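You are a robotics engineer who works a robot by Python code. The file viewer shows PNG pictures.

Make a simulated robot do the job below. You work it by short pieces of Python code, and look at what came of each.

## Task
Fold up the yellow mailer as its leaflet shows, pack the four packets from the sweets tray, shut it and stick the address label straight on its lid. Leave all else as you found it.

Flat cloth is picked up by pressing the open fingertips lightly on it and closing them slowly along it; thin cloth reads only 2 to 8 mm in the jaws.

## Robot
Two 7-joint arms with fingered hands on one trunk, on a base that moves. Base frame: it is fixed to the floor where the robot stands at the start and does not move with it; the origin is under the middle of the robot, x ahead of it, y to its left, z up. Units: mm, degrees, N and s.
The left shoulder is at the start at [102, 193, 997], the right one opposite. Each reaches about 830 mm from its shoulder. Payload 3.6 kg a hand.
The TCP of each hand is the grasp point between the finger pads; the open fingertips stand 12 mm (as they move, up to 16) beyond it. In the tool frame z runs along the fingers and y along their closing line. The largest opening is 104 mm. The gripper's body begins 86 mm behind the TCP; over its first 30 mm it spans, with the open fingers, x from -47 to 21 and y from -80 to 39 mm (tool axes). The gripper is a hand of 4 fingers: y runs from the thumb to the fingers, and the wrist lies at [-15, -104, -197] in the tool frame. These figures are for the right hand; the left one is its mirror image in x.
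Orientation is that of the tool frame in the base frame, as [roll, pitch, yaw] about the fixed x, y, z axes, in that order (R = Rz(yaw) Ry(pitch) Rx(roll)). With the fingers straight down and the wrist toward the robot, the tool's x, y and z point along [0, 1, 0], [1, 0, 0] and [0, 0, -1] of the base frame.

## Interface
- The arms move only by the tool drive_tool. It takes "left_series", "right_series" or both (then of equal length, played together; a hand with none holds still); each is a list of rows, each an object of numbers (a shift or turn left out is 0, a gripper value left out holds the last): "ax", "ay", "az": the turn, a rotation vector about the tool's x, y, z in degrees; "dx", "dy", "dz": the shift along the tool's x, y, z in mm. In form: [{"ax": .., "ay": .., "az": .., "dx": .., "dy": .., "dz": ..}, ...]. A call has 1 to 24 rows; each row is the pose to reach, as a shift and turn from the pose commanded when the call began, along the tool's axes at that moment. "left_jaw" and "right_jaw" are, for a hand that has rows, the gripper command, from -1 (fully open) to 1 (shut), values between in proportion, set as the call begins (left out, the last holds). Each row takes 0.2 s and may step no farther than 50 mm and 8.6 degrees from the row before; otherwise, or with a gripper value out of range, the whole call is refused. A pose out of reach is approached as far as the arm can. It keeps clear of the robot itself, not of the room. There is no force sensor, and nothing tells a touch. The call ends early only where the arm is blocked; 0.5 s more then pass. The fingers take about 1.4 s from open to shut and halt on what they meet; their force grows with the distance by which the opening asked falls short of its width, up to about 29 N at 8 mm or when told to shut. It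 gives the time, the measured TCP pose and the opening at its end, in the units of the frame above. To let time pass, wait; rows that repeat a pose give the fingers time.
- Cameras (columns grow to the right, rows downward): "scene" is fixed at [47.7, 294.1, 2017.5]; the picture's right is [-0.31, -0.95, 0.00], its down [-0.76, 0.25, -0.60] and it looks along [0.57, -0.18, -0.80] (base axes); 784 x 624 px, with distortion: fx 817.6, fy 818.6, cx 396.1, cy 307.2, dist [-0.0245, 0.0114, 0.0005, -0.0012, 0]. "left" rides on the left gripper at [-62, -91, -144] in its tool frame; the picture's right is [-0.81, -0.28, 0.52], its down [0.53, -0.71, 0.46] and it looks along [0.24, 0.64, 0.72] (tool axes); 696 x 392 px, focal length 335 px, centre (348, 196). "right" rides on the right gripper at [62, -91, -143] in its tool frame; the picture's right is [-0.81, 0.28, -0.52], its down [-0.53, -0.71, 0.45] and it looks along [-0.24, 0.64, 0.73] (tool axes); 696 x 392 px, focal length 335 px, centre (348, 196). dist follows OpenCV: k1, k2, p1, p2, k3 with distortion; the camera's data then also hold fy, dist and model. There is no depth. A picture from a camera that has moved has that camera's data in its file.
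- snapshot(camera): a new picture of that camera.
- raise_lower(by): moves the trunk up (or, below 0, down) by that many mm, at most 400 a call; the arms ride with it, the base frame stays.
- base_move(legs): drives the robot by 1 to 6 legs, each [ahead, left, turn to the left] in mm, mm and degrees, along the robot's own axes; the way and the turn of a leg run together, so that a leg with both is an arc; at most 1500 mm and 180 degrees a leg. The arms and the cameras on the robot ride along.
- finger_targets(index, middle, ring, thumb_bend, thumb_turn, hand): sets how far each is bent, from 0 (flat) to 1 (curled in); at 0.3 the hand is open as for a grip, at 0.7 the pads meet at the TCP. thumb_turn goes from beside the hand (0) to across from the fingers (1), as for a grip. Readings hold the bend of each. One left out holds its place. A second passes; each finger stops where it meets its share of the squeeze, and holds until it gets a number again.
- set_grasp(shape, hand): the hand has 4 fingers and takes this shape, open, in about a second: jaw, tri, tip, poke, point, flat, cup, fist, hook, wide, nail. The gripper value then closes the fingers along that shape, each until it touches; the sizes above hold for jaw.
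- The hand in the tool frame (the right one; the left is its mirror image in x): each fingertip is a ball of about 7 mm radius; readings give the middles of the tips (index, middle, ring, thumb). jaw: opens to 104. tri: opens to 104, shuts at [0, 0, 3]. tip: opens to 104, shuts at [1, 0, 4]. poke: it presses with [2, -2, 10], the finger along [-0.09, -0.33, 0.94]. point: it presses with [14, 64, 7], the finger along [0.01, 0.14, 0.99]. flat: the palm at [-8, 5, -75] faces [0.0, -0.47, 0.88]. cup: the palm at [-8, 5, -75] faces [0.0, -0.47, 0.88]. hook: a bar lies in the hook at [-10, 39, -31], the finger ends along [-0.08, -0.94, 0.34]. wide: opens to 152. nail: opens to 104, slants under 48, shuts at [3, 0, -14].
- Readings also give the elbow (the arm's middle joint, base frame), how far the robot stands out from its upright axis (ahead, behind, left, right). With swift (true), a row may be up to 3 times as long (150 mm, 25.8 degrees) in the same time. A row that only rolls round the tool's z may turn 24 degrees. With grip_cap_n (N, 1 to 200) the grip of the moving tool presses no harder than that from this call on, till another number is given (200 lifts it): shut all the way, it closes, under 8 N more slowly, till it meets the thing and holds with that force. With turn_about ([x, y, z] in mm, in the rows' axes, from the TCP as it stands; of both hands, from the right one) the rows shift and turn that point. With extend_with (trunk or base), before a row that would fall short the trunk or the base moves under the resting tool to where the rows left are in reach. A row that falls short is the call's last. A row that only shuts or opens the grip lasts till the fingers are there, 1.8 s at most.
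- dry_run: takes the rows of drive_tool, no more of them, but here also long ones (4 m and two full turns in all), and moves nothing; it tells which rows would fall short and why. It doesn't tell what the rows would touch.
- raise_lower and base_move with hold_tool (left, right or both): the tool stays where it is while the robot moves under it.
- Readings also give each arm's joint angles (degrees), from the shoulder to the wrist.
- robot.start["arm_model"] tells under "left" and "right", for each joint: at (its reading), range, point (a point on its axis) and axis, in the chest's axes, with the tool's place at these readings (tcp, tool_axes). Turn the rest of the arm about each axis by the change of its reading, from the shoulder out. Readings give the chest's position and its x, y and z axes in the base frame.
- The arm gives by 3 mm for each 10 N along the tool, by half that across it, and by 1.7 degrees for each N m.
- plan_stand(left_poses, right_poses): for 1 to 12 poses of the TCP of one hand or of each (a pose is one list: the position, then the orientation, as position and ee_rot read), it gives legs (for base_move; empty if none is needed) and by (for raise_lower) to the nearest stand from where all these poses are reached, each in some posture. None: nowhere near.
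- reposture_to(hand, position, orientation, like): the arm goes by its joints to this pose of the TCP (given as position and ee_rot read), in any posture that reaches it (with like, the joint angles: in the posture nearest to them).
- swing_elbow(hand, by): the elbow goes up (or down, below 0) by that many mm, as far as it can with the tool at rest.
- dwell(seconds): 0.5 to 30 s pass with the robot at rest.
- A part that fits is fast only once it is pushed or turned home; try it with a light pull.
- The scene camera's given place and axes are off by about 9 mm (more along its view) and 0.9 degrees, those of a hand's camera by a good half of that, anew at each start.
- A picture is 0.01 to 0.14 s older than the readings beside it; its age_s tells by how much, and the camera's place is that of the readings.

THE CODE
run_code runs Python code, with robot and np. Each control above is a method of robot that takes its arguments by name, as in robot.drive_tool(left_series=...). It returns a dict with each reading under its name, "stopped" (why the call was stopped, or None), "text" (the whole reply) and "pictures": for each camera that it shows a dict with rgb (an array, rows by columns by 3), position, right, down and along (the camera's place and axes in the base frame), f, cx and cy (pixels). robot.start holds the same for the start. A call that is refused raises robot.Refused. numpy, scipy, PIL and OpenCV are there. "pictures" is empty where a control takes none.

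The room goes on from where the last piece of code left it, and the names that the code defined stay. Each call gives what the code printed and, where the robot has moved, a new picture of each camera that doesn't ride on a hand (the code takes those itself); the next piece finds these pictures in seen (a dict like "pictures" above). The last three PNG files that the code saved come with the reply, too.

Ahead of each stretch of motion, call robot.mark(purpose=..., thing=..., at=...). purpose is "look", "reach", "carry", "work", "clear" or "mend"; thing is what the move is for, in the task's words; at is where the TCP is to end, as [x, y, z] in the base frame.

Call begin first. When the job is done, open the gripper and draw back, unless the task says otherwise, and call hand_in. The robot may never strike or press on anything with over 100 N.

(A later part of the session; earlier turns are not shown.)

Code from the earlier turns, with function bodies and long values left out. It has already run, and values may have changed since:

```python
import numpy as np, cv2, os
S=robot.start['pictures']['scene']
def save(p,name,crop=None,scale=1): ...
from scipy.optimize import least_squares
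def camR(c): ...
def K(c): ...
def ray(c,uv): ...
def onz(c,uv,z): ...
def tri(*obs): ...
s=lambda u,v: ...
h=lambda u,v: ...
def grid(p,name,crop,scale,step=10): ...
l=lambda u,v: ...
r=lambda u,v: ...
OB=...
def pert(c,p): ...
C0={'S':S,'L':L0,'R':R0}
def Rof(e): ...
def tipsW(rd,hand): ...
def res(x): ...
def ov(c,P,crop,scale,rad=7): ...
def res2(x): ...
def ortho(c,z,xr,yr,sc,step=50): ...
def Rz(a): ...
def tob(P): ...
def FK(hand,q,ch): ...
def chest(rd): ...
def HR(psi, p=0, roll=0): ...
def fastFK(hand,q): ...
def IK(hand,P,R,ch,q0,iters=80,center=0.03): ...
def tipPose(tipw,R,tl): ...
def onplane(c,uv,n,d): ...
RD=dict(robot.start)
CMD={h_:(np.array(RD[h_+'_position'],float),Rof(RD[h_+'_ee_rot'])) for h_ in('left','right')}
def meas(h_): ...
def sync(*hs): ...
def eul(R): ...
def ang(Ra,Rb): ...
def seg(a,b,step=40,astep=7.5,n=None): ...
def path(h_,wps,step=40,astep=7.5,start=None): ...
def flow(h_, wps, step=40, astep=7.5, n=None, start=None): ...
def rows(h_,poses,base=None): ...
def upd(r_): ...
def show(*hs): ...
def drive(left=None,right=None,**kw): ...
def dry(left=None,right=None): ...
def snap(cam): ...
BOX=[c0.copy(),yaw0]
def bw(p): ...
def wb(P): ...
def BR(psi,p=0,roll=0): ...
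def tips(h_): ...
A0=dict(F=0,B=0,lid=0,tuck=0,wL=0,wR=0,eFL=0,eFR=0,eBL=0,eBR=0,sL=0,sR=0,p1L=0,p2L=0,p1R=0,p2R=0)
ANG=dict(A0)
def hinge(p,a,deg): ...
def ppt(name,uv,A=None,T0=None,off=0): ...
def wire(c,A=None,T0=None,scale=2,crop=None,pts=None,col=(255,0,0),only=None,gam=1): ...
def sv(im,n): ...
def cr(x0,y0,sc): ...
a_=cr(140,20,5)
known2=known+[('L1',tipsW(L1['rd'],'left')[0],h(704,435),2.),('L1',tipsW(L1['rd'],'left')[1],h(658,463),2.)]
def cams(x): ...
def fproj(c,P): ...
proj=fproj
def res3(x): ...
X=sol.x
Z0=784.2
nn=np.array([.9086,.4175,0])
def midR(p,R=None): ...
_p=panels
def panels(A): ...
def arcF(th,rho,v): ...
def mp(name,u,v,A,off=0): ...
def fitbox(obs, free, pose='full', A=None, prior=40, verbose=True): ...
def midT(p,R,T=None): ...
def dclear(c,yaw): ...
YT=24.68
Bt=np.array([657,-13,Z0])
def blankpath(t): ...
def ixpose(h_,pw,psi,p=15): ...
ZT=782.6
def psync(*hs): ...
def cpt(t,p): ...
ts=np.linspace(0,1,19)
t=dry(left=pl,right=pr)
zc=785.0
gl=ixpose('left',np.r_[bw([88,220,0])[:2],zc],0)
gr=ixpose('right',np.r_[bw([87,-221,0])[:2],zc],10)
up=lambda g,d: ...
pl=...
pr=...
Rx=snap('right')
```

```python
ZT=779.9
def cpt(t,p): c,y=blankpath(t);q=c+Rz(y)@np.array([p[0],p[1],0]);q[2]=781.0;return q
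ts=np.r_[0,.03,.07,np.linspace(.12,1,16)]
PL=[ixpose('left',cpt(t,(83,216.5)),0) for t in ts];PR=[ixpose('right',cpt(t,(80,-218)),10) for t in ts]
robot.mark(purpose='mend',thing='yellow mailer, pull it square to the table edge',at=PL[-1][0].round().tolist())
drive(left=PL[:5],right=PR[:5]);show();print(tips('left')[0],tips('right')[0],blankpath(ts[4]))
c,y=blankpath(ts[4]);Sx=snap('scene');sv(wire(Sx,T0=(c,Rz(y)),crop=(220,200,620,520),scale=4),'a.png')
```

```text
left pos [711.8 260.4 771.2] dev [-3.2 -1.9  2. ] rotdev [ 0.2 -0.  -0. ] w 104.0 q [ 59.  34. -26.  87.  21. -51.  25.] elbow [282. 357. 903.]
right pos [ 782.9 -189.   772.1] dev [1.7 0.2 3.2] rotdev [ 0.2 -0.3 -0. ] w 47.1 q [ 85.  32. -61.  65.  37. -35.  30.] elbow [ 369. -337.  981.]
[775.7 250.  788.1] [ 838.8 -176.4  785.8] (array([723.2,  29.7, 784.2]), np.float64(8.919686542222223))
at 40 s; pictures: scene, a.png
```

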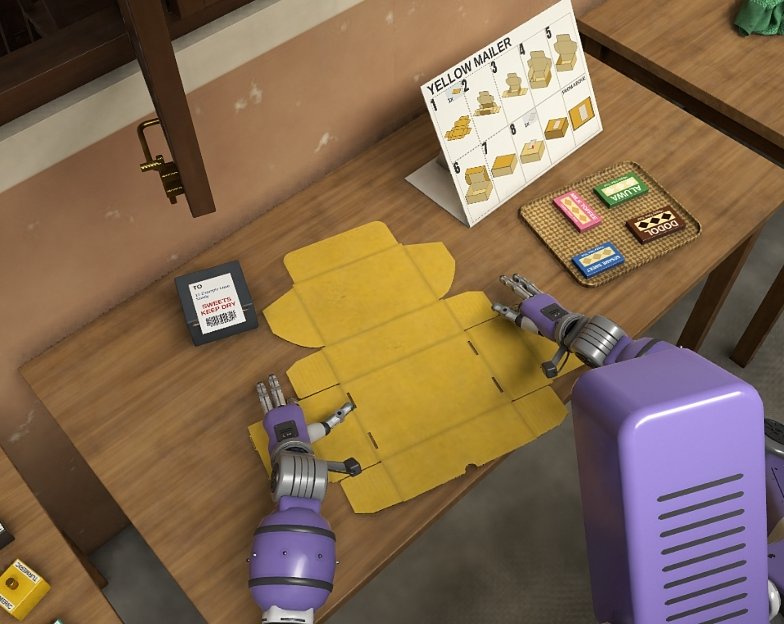

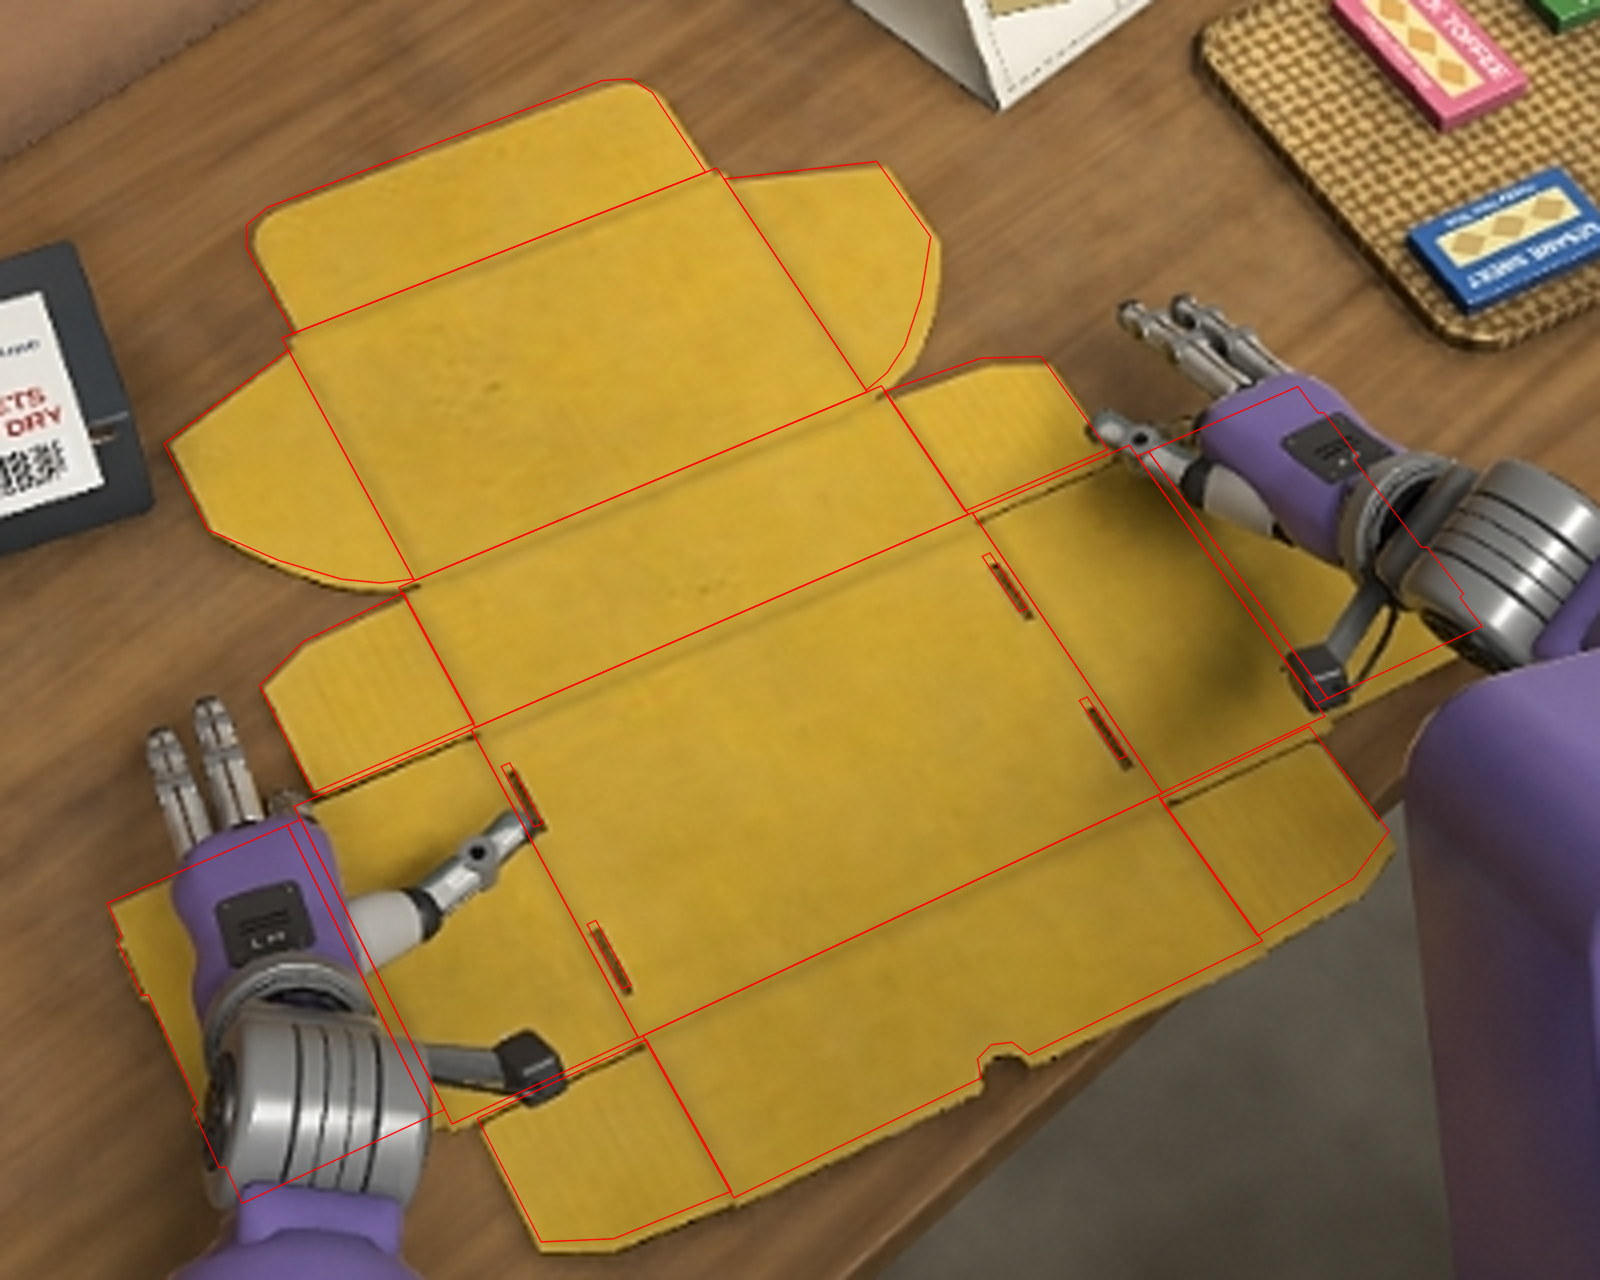

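```python
print(RD['left_fingertips'][0],RD['right_fingertips'][0])
drive(left=PL[5:],right=PR[5:]);show();print(tips('left')[0],tips('right')[0],RD['left_fingertips'][0],RD['right_fingertips'][0])
BOX[:]=[Bt.copy(),YT]
Sx=snap('scene');Rx=snap('right');Lx=snap('left')
save(Sx,'a.png',(240,230,640,570),4);save(Lx,'b.png',None,2);save(Rx,'c.png',None,2)
```

```text
[-10.3, 66.1, 0.2] [2.7, 58.8, 1.9]
left pos [583.1 222.3 774.4] dev [-2.2 -1.9  5.2] rotdev [ 0.1 -0.6 -0. ] w 103.5 q [ 36.  40. -21. 119.   9. -61.  39.] elbow [182. 387. 886.]
right pos [ 766.5 -192.7  770.7] dev [0.6 1.  1.8] rotdev [ 0.  -0.1 -0. ] w 43.7 q [ 82.  35. -60.  70.  34. -37.  32.] elbow [ 356. -350.  972.]
[640.9 214.3 789. ] [ 824.6 -174.3  785.1] [-8.0, 59.6, 1.5] [8.0, 62.1, 1.8]
at 43 s; pictures: scene, a.png, b.png, c.png
```

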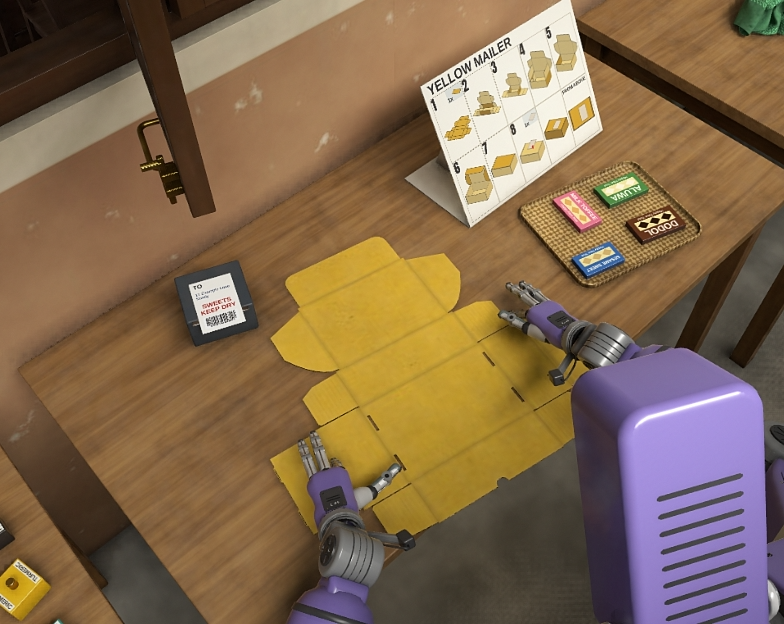

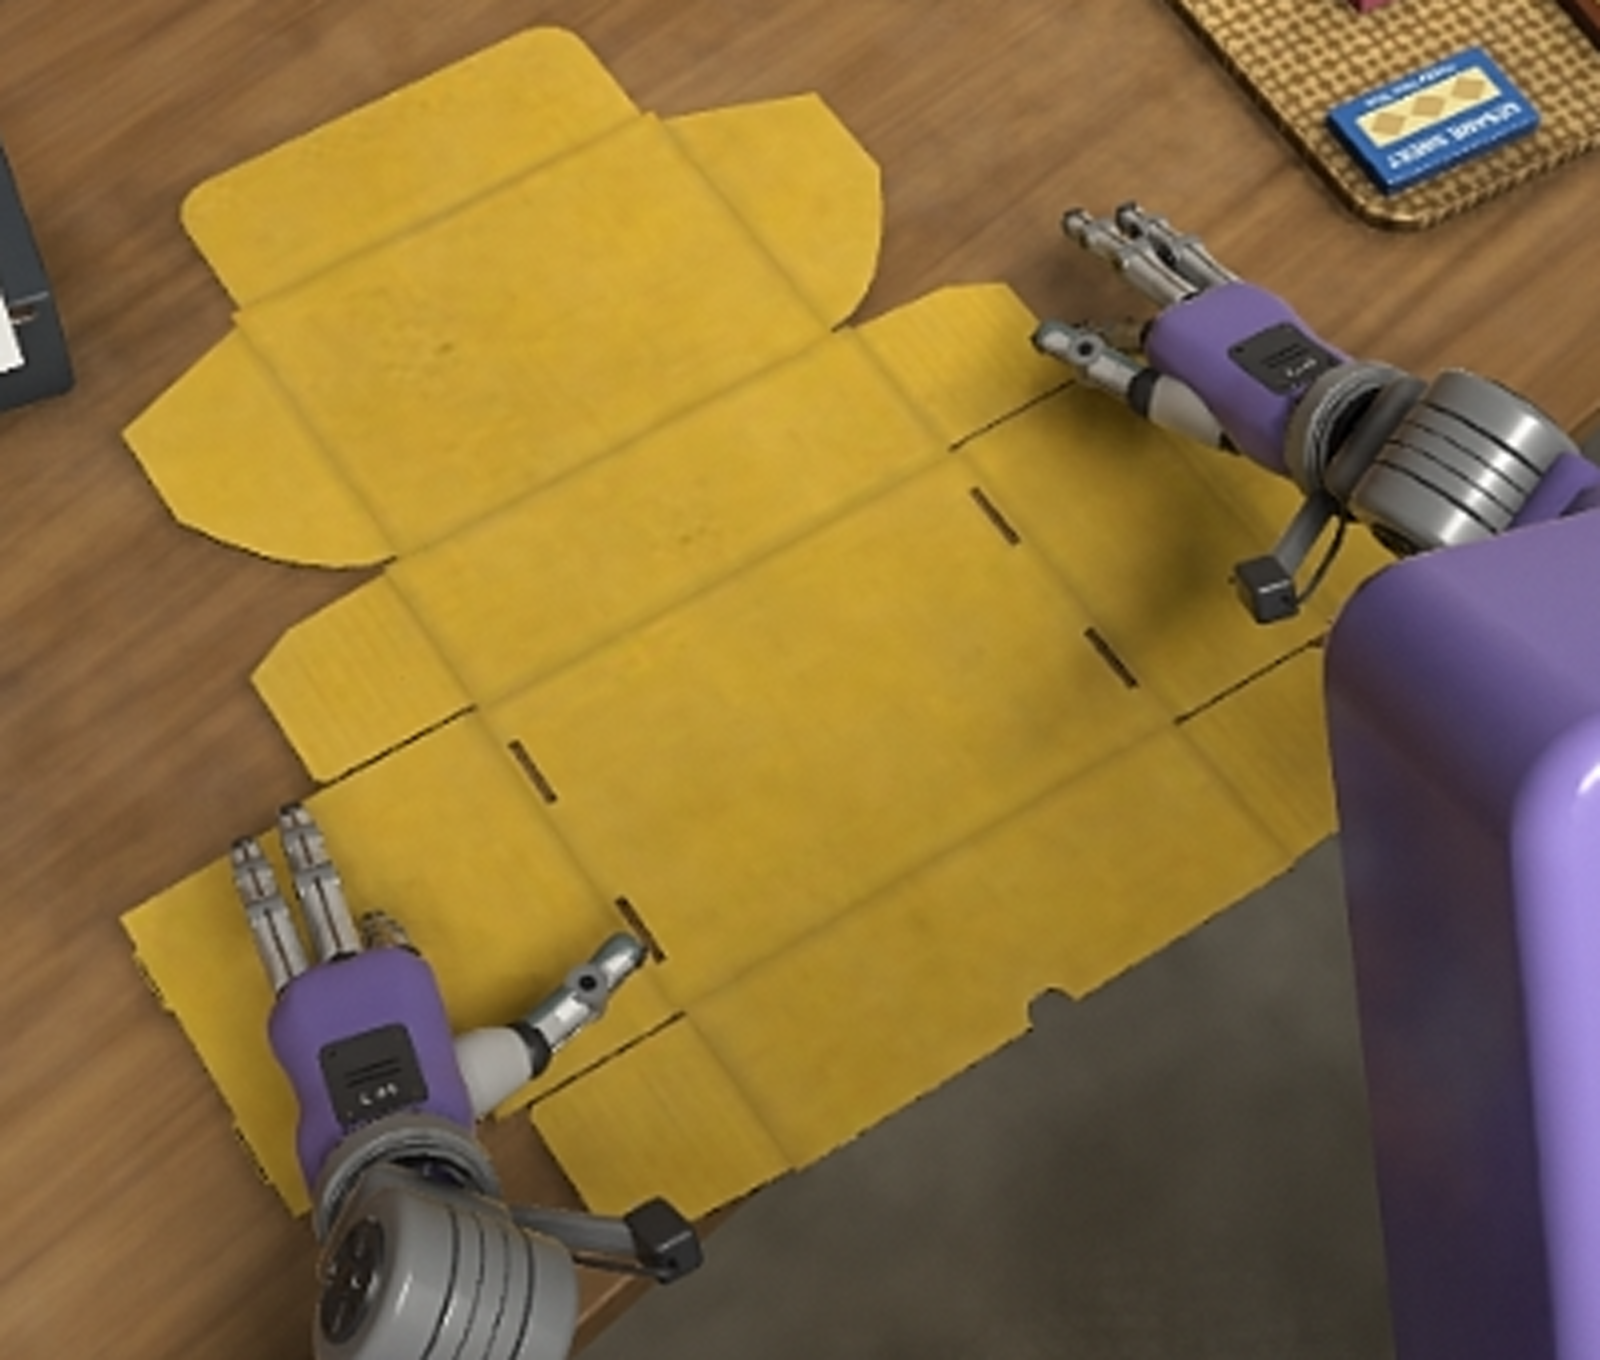

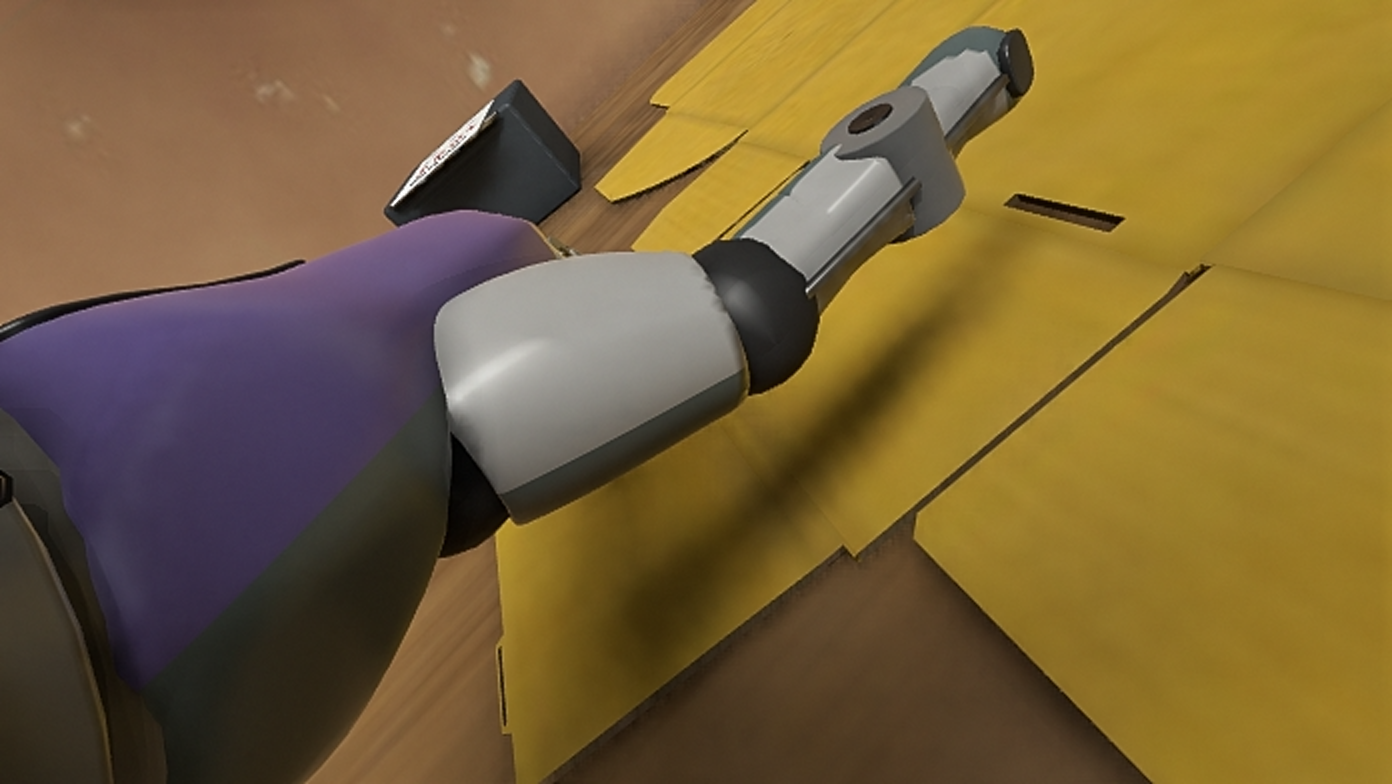

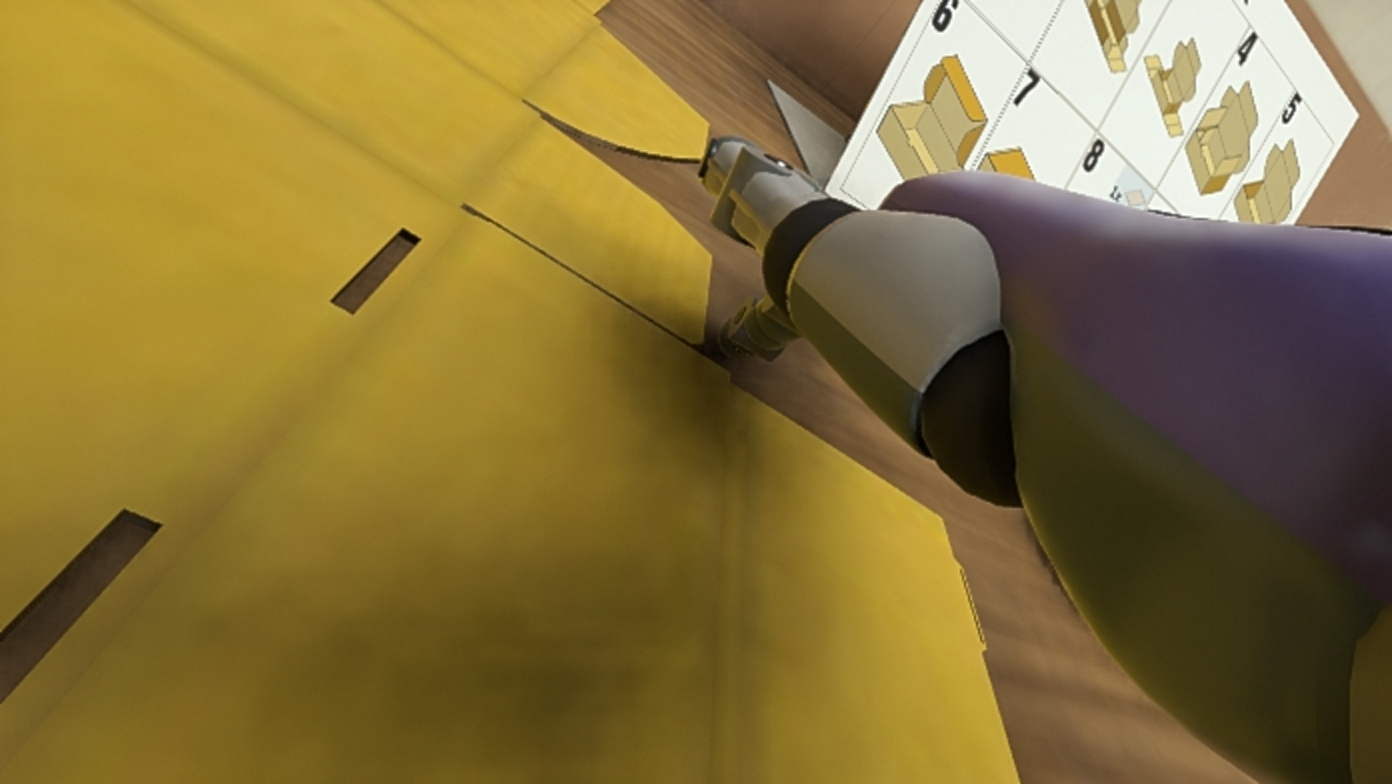

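```python
MP=dict(slotLF=('base',(-42.2,118.2)),slotLB=('base',(42.2,118.2)),slotRB=('base',(42.2,-118.2)),slotRF=('base',(-42.2,-118.2)),cLB=('base',(81.6,122.6)),cLF=('base',(-81.3,122.6)),cRB=('base',(81.6,-122.6)),cRF=('base',(-81.3,-122.6)),lidL=('lid',(163.5,114.5)),lidR=('lid',(163.5,-114.5)),flapLF=('fL',(-74,293.4)),flapLB=('fL',(74,293.4)),flapRF=('fR',(-74,-293.4)),flapRB=('fR',(74,-293.4)),sideLF=('sL',(-80.7,207)),sideLB=('sL',(80.7,207)),sideRF=('sR',(-80.7,-207)),sideRB=('sR',(80.7,-207)),notchL=('F',(-161.6,11.2)),notchR=('F',(-161.6,-11.2)),earLF=('eFL',(-143.5,196.5)),earLB=('eBL',(143.5,196.5)),earRF=('eFR',(-143.5,-196.5)),earRB=('eBR',(143.5,-196.5)),wingL1=('wL',(283.5,186)),wingL2=('wL',(230.3,186)),wingR1=('wR',(283.5,-186)),wingR2=('wR',(230.3,-186)),lidRtop=('lid',(315.5,-113.5)),lidLtop=('lid',(315.5,113.5)),frontL=('F',(-161.6,121.8)),frontR=('F',(-161.6,-121.8)))
s3=cr(240,230,4)
ob2={'S2':dict(slotRB=s3(995,516),slotRF=s3(1112,657),slotLB=s3(532,771),cRB=s3(950,450),cRF=s3(1177,721),cLB=s3(474,707),cLF=s3(683,1013),flapLB=s3(119,917),earLB=s3(250,679),earRB=s3(1004,284),wingL1=s3(121,436),wingL2=s3(180,522),wingR1=s3(815,94),wingR2=s3(878,167),lidL=s3(396,557),lidR=s3(832,330),lidRtop=s3(652,113),lidLtop=s3(232,317),notchL=s3(1033,1027),notchR=s3(1079,1001),frontL=s3(801,1171)),
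'L2':dict(slotLF=h(1065,212),cLF=h(1206,265),sideLF=h(856,560),wingL1=h(594,187),wingL2=h(611,201),lidL=h(746,130)),
'R2':dict(slotRB=h(375,271),cRB=h(463,205),sideRB=h(731,374),flapRB=h(944,519),earRB=h(712,257),lidR=h(524,100),wingR1=h(710,123))}
raw=lambda c:dict(c['raw'],rgb=c['rgb'])
C0.update(S2=S,L2=raw(Lx),R2=raw(Rx))
KS=['L','R','R1','L1','L2','R2'];G=lambda k:'SLR'.index(k[0])
ALL=[(0,k,n,uv) for n in MP if n in OB for k,uv in OB[n][1].items()]+[(1,k,n,uv) for k,o in ob2.items() for n,uv in o.items()]
PS=[_p(A0),_p(dict(A0,F=3.9,eFR=1.8))]
ALLP=np.array([(PS[i][MP[n][0]][0]@np.array([*MP[n][1],0,1.]))[:3] for i,k,n,uv in ALL])
def cams(x):
    C={k:pert(C0[k],x[6*G(k):6*G(k)+6]+x[26+6*i:32+6*i]) for i,k in enumerate(KS)};C['S']=C['S2']=pert(S,x[:6]);return C
def res4(x):
    C=cams(x);o=list(x[:6]/[5,5,12,.6,.6,.6])+list(x[6:18]/np.tile([3,3,4,.35,.35,.35],2))+list(x[26:]/np.tile([.7,.7,.7,.1,.1,.1],6))+[(x[18]-781.5)/.7]
    Rs=[Rz(x[22]),Rz(x[25])];Ts=[np.r_[x[20:22],x[18]],np.r_[x[23:25],x[18]]]
    for (i,k,n,uv),p in zip(ALL,ALLP):
        P=Ts[i]+Rs[i]@(p*x[19]);sg=.5+.4*C[k]['f']/np.linalg.norm(P-C[k]['position']);o+=list((proj(C[k],P)[0]-uv)/sg)
    for k,Pk,uv,sg in known2:o+=list((proj(C[k],Pk)[0]-uv)/sg)
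    return np.array(o)
sol=least_squares(res4,np.r_[X[:18],781.5,1.012,722,47,1,680,0,13,np.zeros(36)],loss='soft_l1',f_scale=2,x_scale='jac');X4=sol.x
print(sol.cost,np.round(X4[:18].reshape(3,6),2).tolist(),np.round(X4[18:26],3).tolist());print(np.round(X4[26:].reshape(6,6),2).tolist())
PE={'scene':X4[:6].copy(),'left':X4[6:12].copy(),'right':X4[12:18].copy()};CC=cams(X4);Z0=X4[18];SC=X4[19];BOX[:]=[np.r_[X4[23:25],Z0],X4[25]]
E=np.array([onz(CC['R'],r(*uv),Z0-2.5) for uv in[(0,868),(350,903),(670,938),(1160,992),(1490,1028)]]+[onz(CC['L'],l(*uv),Z0-2.5) for uv in[(945,876),(1100,668),(1300,410),(1460,205)]]+[onz(CC['R1'],a_(*uv),Z0-2.5) for uv in[(0,316),(390,568),(950,933),(1190,1090)]]);print(E@nn)
EC=float(np.mean(E@nn));print('edge',EC,'base centre inside',BOX[0]@nn-EC,nn@Rz(BOX[1]))
for v in(-122,-60,0,60,122): print(v,'crease inside',bw([-82.5,v,0])@nn-EC,'edge inside',bw([-164,v,0])@nn-EC)
```

```text
39.030341760423646 [[-0.76, 0.77, 14.54, 0.43, 0.05, -0.37], [-4.97, -2.43, 9.28, -0.04, 0.18, -0.18], [-2.47, 1.6, 7.26, 0.56, -0.46, 0.01]] [782.112, 1.011, 723.932, 47.172, 0.968, 678.897, 4.573, 13.841]
[[-0.19, -0.48, -0.19, -0.05, 0.02, -0.03], [0.23, 0.52, -0.19, 0.09, -0.12, -0.01], [-0.21, -0.53, -0.07, -0.07, 0.04, 0.01], [-0.02, -0.06, 0.45, 0.04, -0.05, 0.01], [-0.01, 0.41, -0.05, 0.01, 0.04, 0.0], [-0.15, 0.09, 0.44, 0.02, 0.03, -0.0]]
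[497.6 498.5 498.7 499.  499.4 497.8 497.9 496.7 495.5 494.8 494.9 494.4 494. ]
edge 496.8707968197417 base centre inside 121.88398988662209 [1.  0.2 0. ]
-122 crease inside 17.923635285663636 edge inside -62.11715226399821
-60 crease inside 29.5803830963971 edge inside -50.46040445326486
0 crease inside 40.861106784203685 edge inside -39.17968076545827
60 crease inside 52.141830472010156 edge inside -27.898957077651744
122 crease inside 63.79857828274362 edge inside -16.24220926691828
at 43 s; pictures: none, as the robot has not moved
```

```python
ZT=780.0;ANG.update(F=3.9,eFR=1.8)
FM=np.array([-10.5,106,-19.7])
def mid(h_,p,psi,pit=0,roll=0,tl=None):
    tl=np.array(FM if tl is None else tl,float)*([1,1,1] if h_=='right' else[-1,1,1]);return tipPose(bw(p),BR(psi,pit,roll),tl)
gl=(bw([-12,-25,30]),BR(-90))
wl=[(CMD['left'][0]+[0,-5,45],HR(-8,5)),(bw([-15,70,75]),BR(-62)),gl]
wr=[(CMD['right'][0]+[-5,0,35],CMD['right'][1]),mid('right',[-100,-150,70],0,10),mid('right',[-180,-50,25],0,14),mid('right',[-190,-38,-12],0,16),mid('right',[-176,-38,-24],0,16)]
pr=flow('right',wr,step=26);pl=flow('left',wl,n=len(pr));print(len(pr))
t=dry(left=pl,right=pr)
if 'every row is in reach' in t:
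    robot.mark(purpose='reach',thing='front wall of the mailer',at=pr[-1][0].round().tolist())
    drive(left=pl,right=pr,left_jaw=-0.5,right_jaw=-1);show();print(RD['left_fingertips'],RD['right_fingertips']);print(wb(tips('left')),wb(tips('right')))
    Sx=snap('scene');Rx=snap('right');Lx=snap('left')
    sv(wire(Sx,crop=(240,230,640,570),scale=4,pts=np.vstack([tips('right'),tips('left')])),'a.png');sv(wire(Lx,pts=tips('left')),'b.png');sv(wire(Rx,pts=tips('right')),'c.png')
```

```text
19
every row is in reach
left fingertips at the last pose, as now bent (base frame): [[677.0, -85.0, 812.0], [707.0, -125.0, 833.0], [726.0, -111.0, 838.0], [581.0, -58.0, 877.0]]
right fingertips at the last pose, as now bent (base frame): [[478.0, -63.0, 727.0], [517.0, -73.0, 761.0], [514.0, -98.0, 762.0], [452.0, -38.0, 773.0]]
left pos [671.2 -25.2 813. ] dev [-2.  -2.6  0.9] rotdev [ 0.2 -0.3 -0.4] w 78.0 q [ 88.   8. -45.  59.  67. -74. -45.] elbow [409. 216. 980.]
right pos [424.5 -87.6 712.6] dev [ 3.6 -0.3  2.6] rotdev [-0.2  0.3 -0. ] w 0.0 q [ 42.  49. -70. 132. -24. -66.  73.] elbow [ 190. -416.  915.]
[[-6.2, 46.1, 3.4], [10.9, 45.3, 3.7], [27.8, 45.9, 0.0], [-0.2, -47.0, 3.5]] [[11.9, 95.9, -25.1], [-10.3, 106.3, -19.4], [-32.3, 97.8, -24.2], [39.8, 55.8, -46.1]]
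[[-21.1 -73.1  27.4]
 [ -4.  -72.4  27.2]
 [ 12.8 -73.2  31. ]
 [-14.4  19.9  27.5]] [[-183.5  -16.7  -19.4]
 [-172.   -38.9  -22.1]
 [-181.5  -60.9  -19.7]
 [-227.8   11.2  -10.1]]
at 48 s; pictures: scene, a.png, b.png, c.png
```

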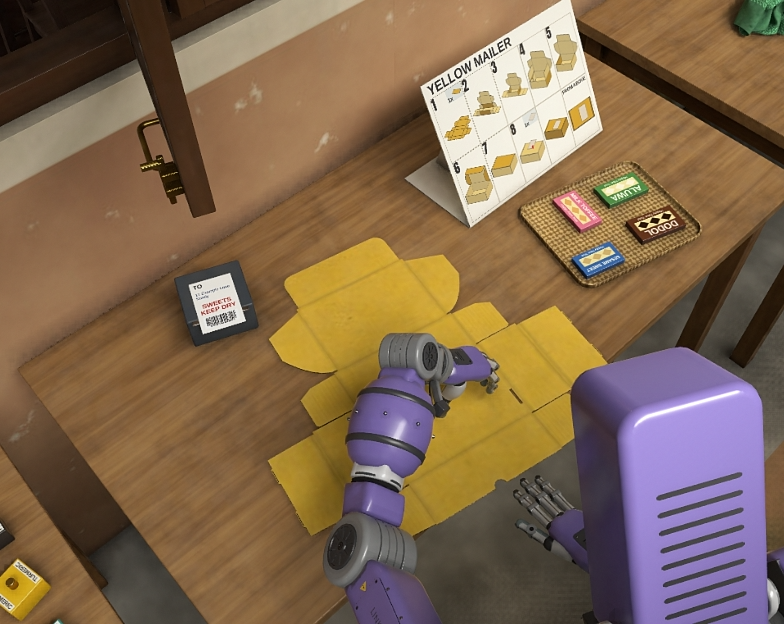

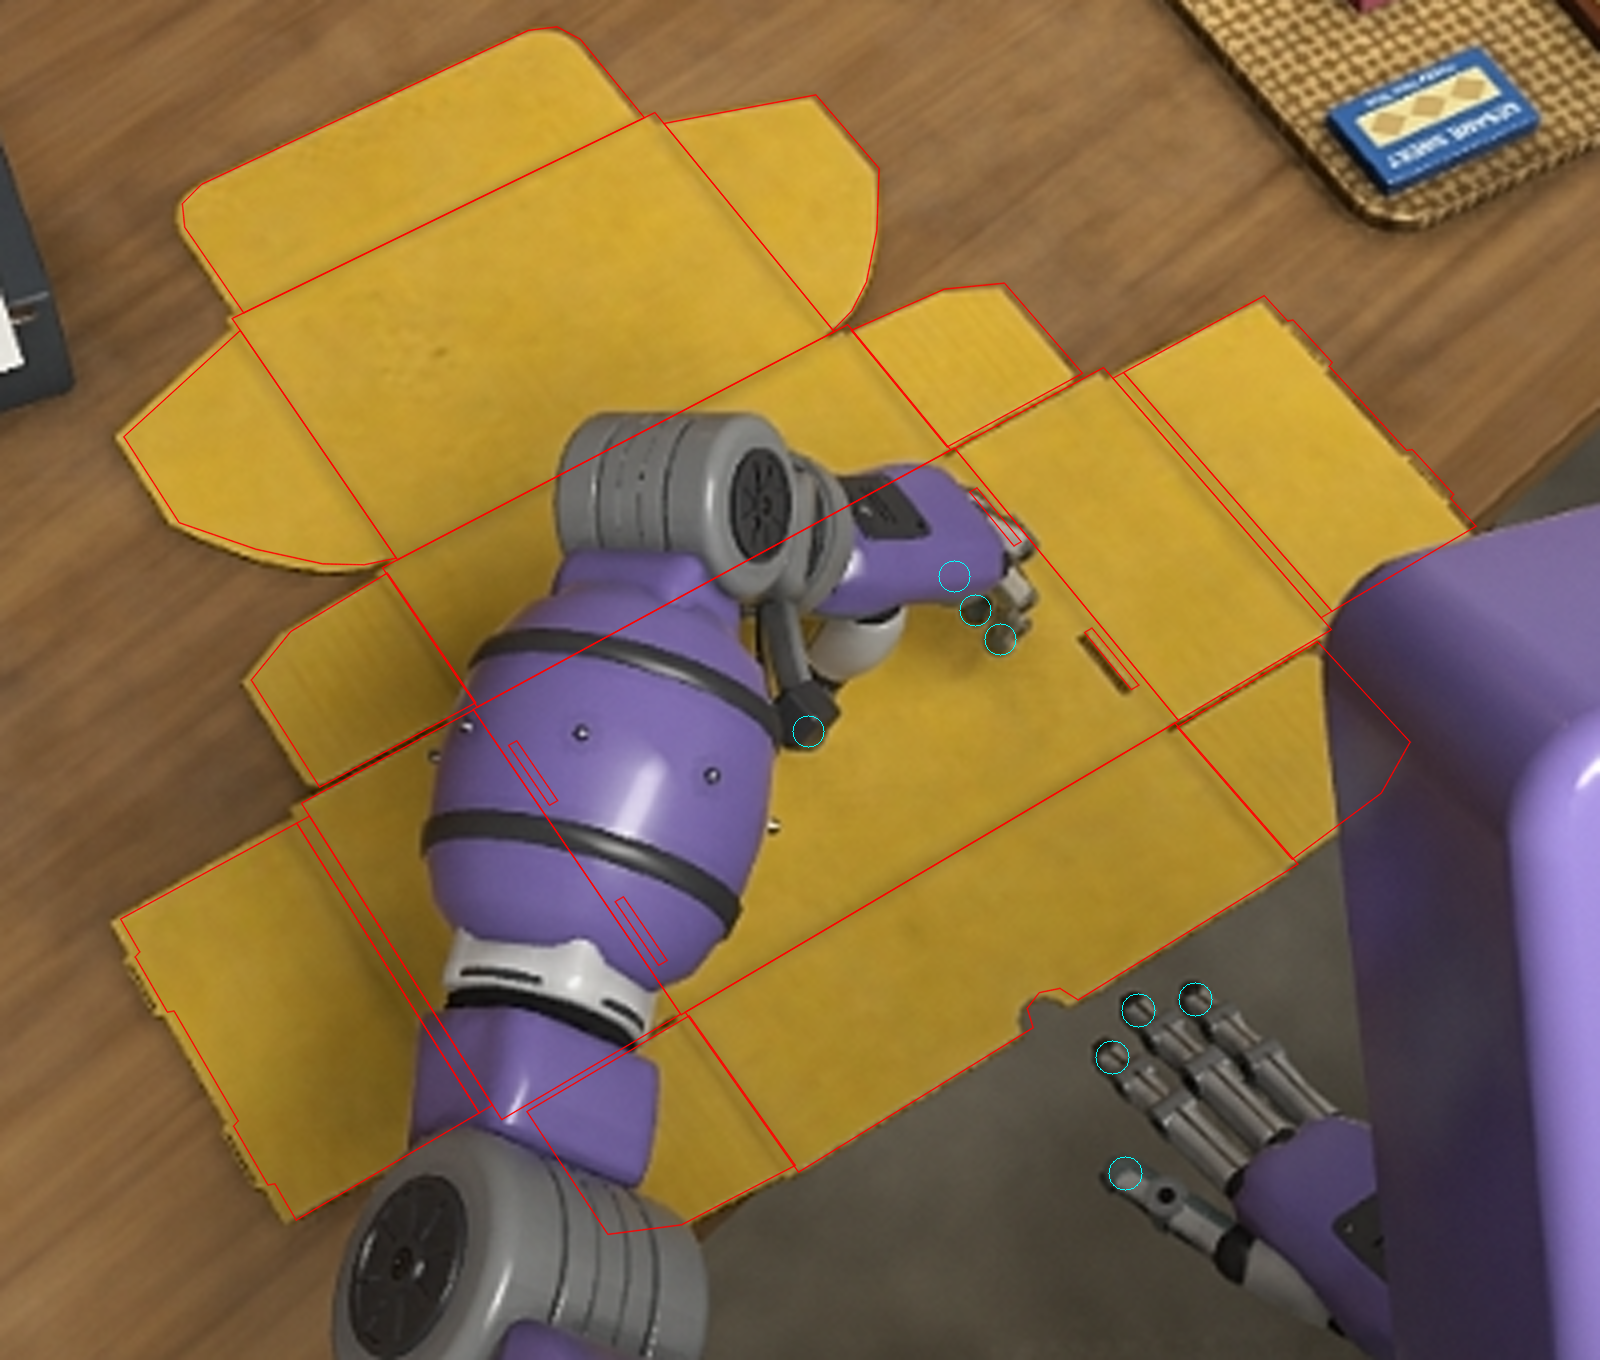

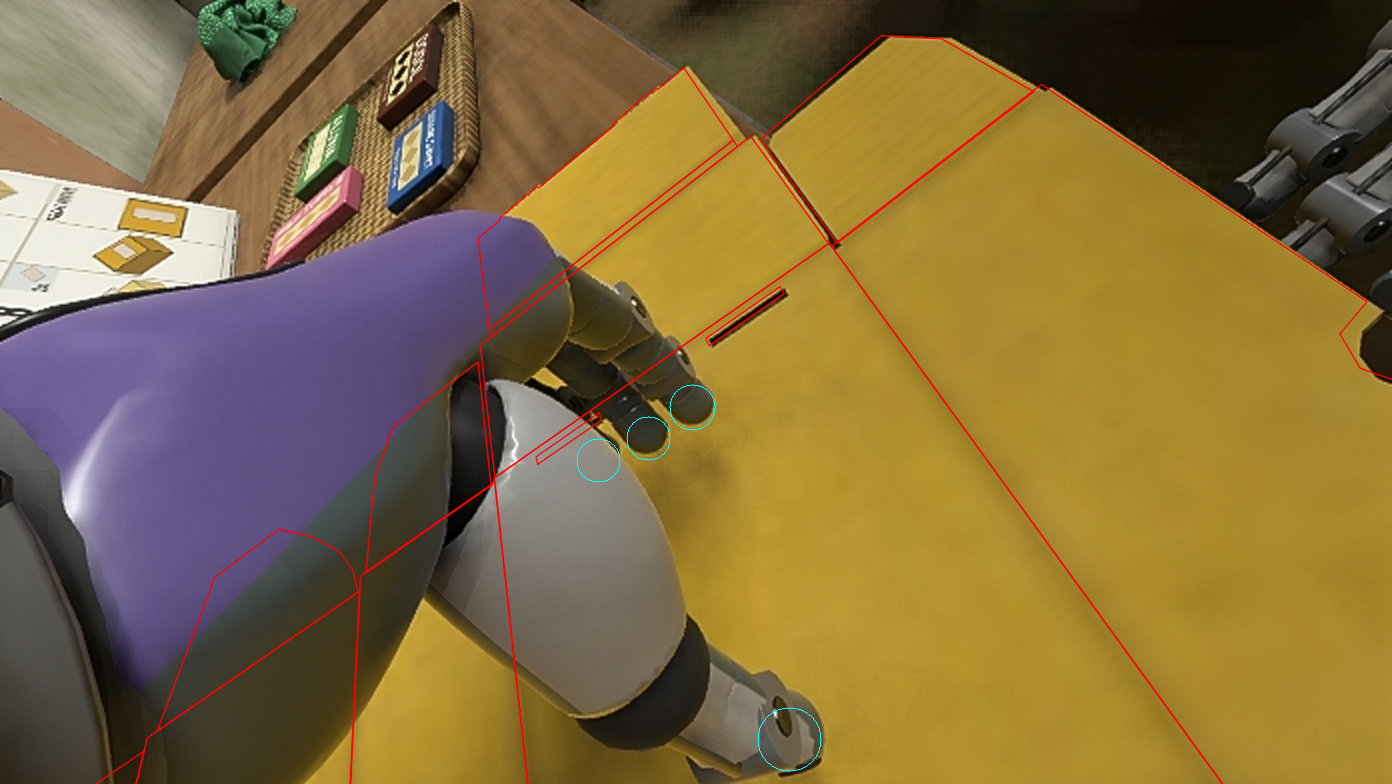

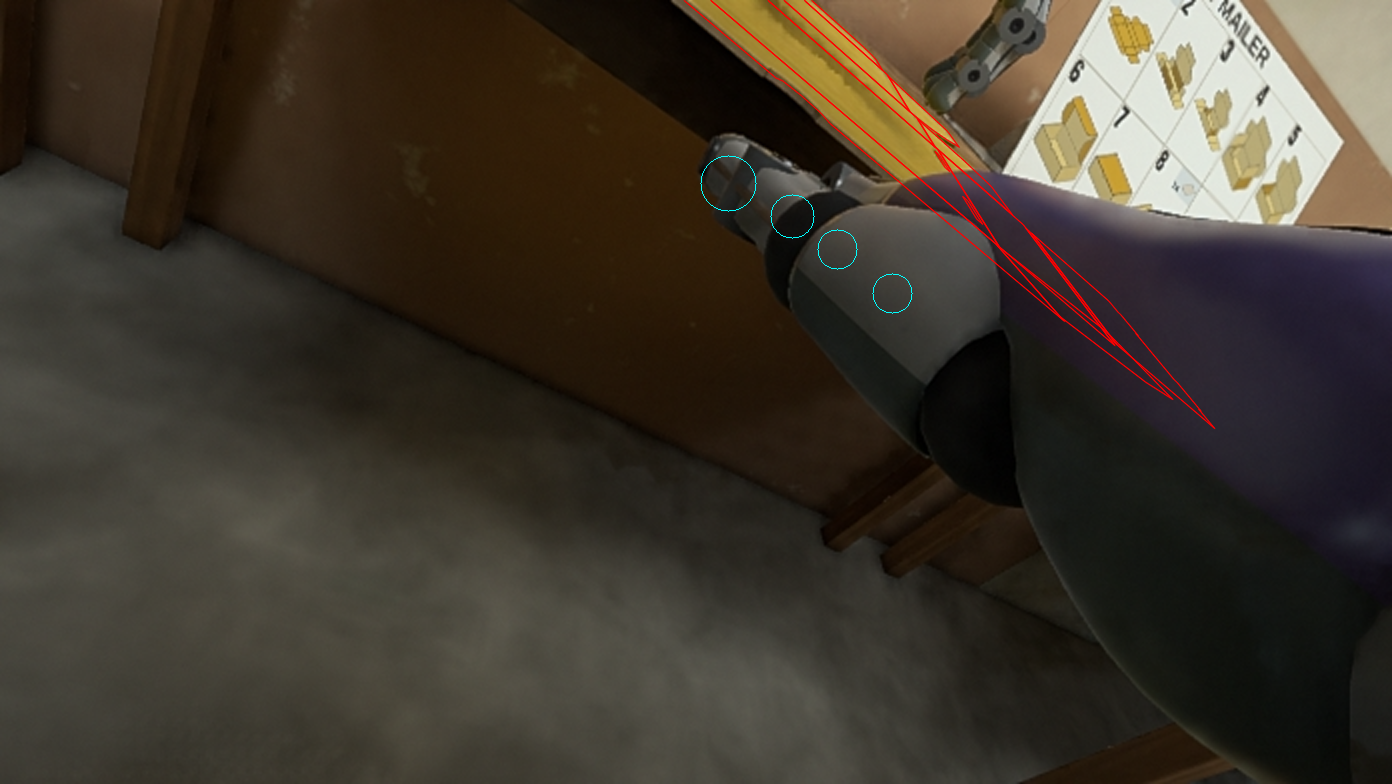

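```python
psync()
BOX[0]=BOX[0]+[-1,1.2,0]
P,R=CMD['left']
robot.mark(purpose='work',thing='front wall of the mailer, fold it up',at=mid('right',arcF(112,64,-38),0,0)[0].round().tolist())
pl=path('left',[(np.r_[P[:2],798],R,8),(np.r_[P[:2],787],R,4)])
pr=path('right',[mid('right',[-141,-38,-21],0,16)+(7,)])
drive(left=pl,right=pr);show()
W=[mid('right',arcF(th,rho,-38),0,pt) for th,rho,pt in((0,59,16),(10,59,16),(20,60,16),(32,61,15),(44,62,13),(55,63,11))]
pr=flow('right',W,step=7);print(len(pr))
drive(right=pr);show();print(RD['left_fingertips'],RD['right_fingertips']);print(wb(tips('left')),wb(tips('right')))
Sx=snap('scene');Rx=snap('right');Lx=snap('left');ANG['F']=55
sv(wire(Sx,crop=(240,230,640,570),scale=4,pts=np.vstack([tips('right'),tips('left')])),'a.png');sv(wire(Lx,pts=tips('left')),'b.png');sv(wire(Rx,pts=tips('right')),'c.png')
```

```text
left pos [672.4 -26.2 794.8] dev [ 1.2 -1.   7.8] rotdev [-0.4 -0.4 -0.1] w 77.3 q [ 86.   7. -45.  56.  67. -72. -48.] elbow [402. 210. 972.]
right pos [451.5 -76.4 712.6] dev [-2.4  1.3 -0.4] rotdev [-0.2  0.3 -0. ] w 0.0 q [ 46.  46. -69. 128. -19. -65.  71.] elbow [ 205. -400.  907.]
12
left pos [671.6 -26.2 794.6] dev [ 0.4 -1.   7.6] rotdev [-0.7 -0.5 -0.1] w 74.6 q [ 86.   8. -44.  57.  67. -71. -48.] elbow [402. 214. 970.]
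right pos [461.4 -73.3 787. ] dev [-4.6  1.5 -1.8] rotdev [-0.   0.6  0.2] w 0.0 q [ 56.  46. -64. 138.   2. -80.  63.] elbow [ 253. -396.  926.]
[[-6.2, 46.1, 3.4], [10.3, 48.2, 3.6], [27.8, 45.9, 0.0], [0.4, -46.6, 1.5]] [[11.9, 95.9, -25.1], [-11.2, 103.1, -17.3], [-32.3, 97.8, -24.2], [39.8, 55.8, -46.1]]
[[-20.1 -75.7   9.7]
 [ -3.6 -77.8   9.6]
 [ 13.9 -75.5  13.3]
 [-13.2  17.   10.3]] [[-139.4  -12.9   46.9]
 [-130.8  -36.    40.5]
 [-137.2  -57.1   46.3]
 [-182.7   14.8   60.4]]
at 52 s; pictures: scene, a.png, b.png, c.png
```

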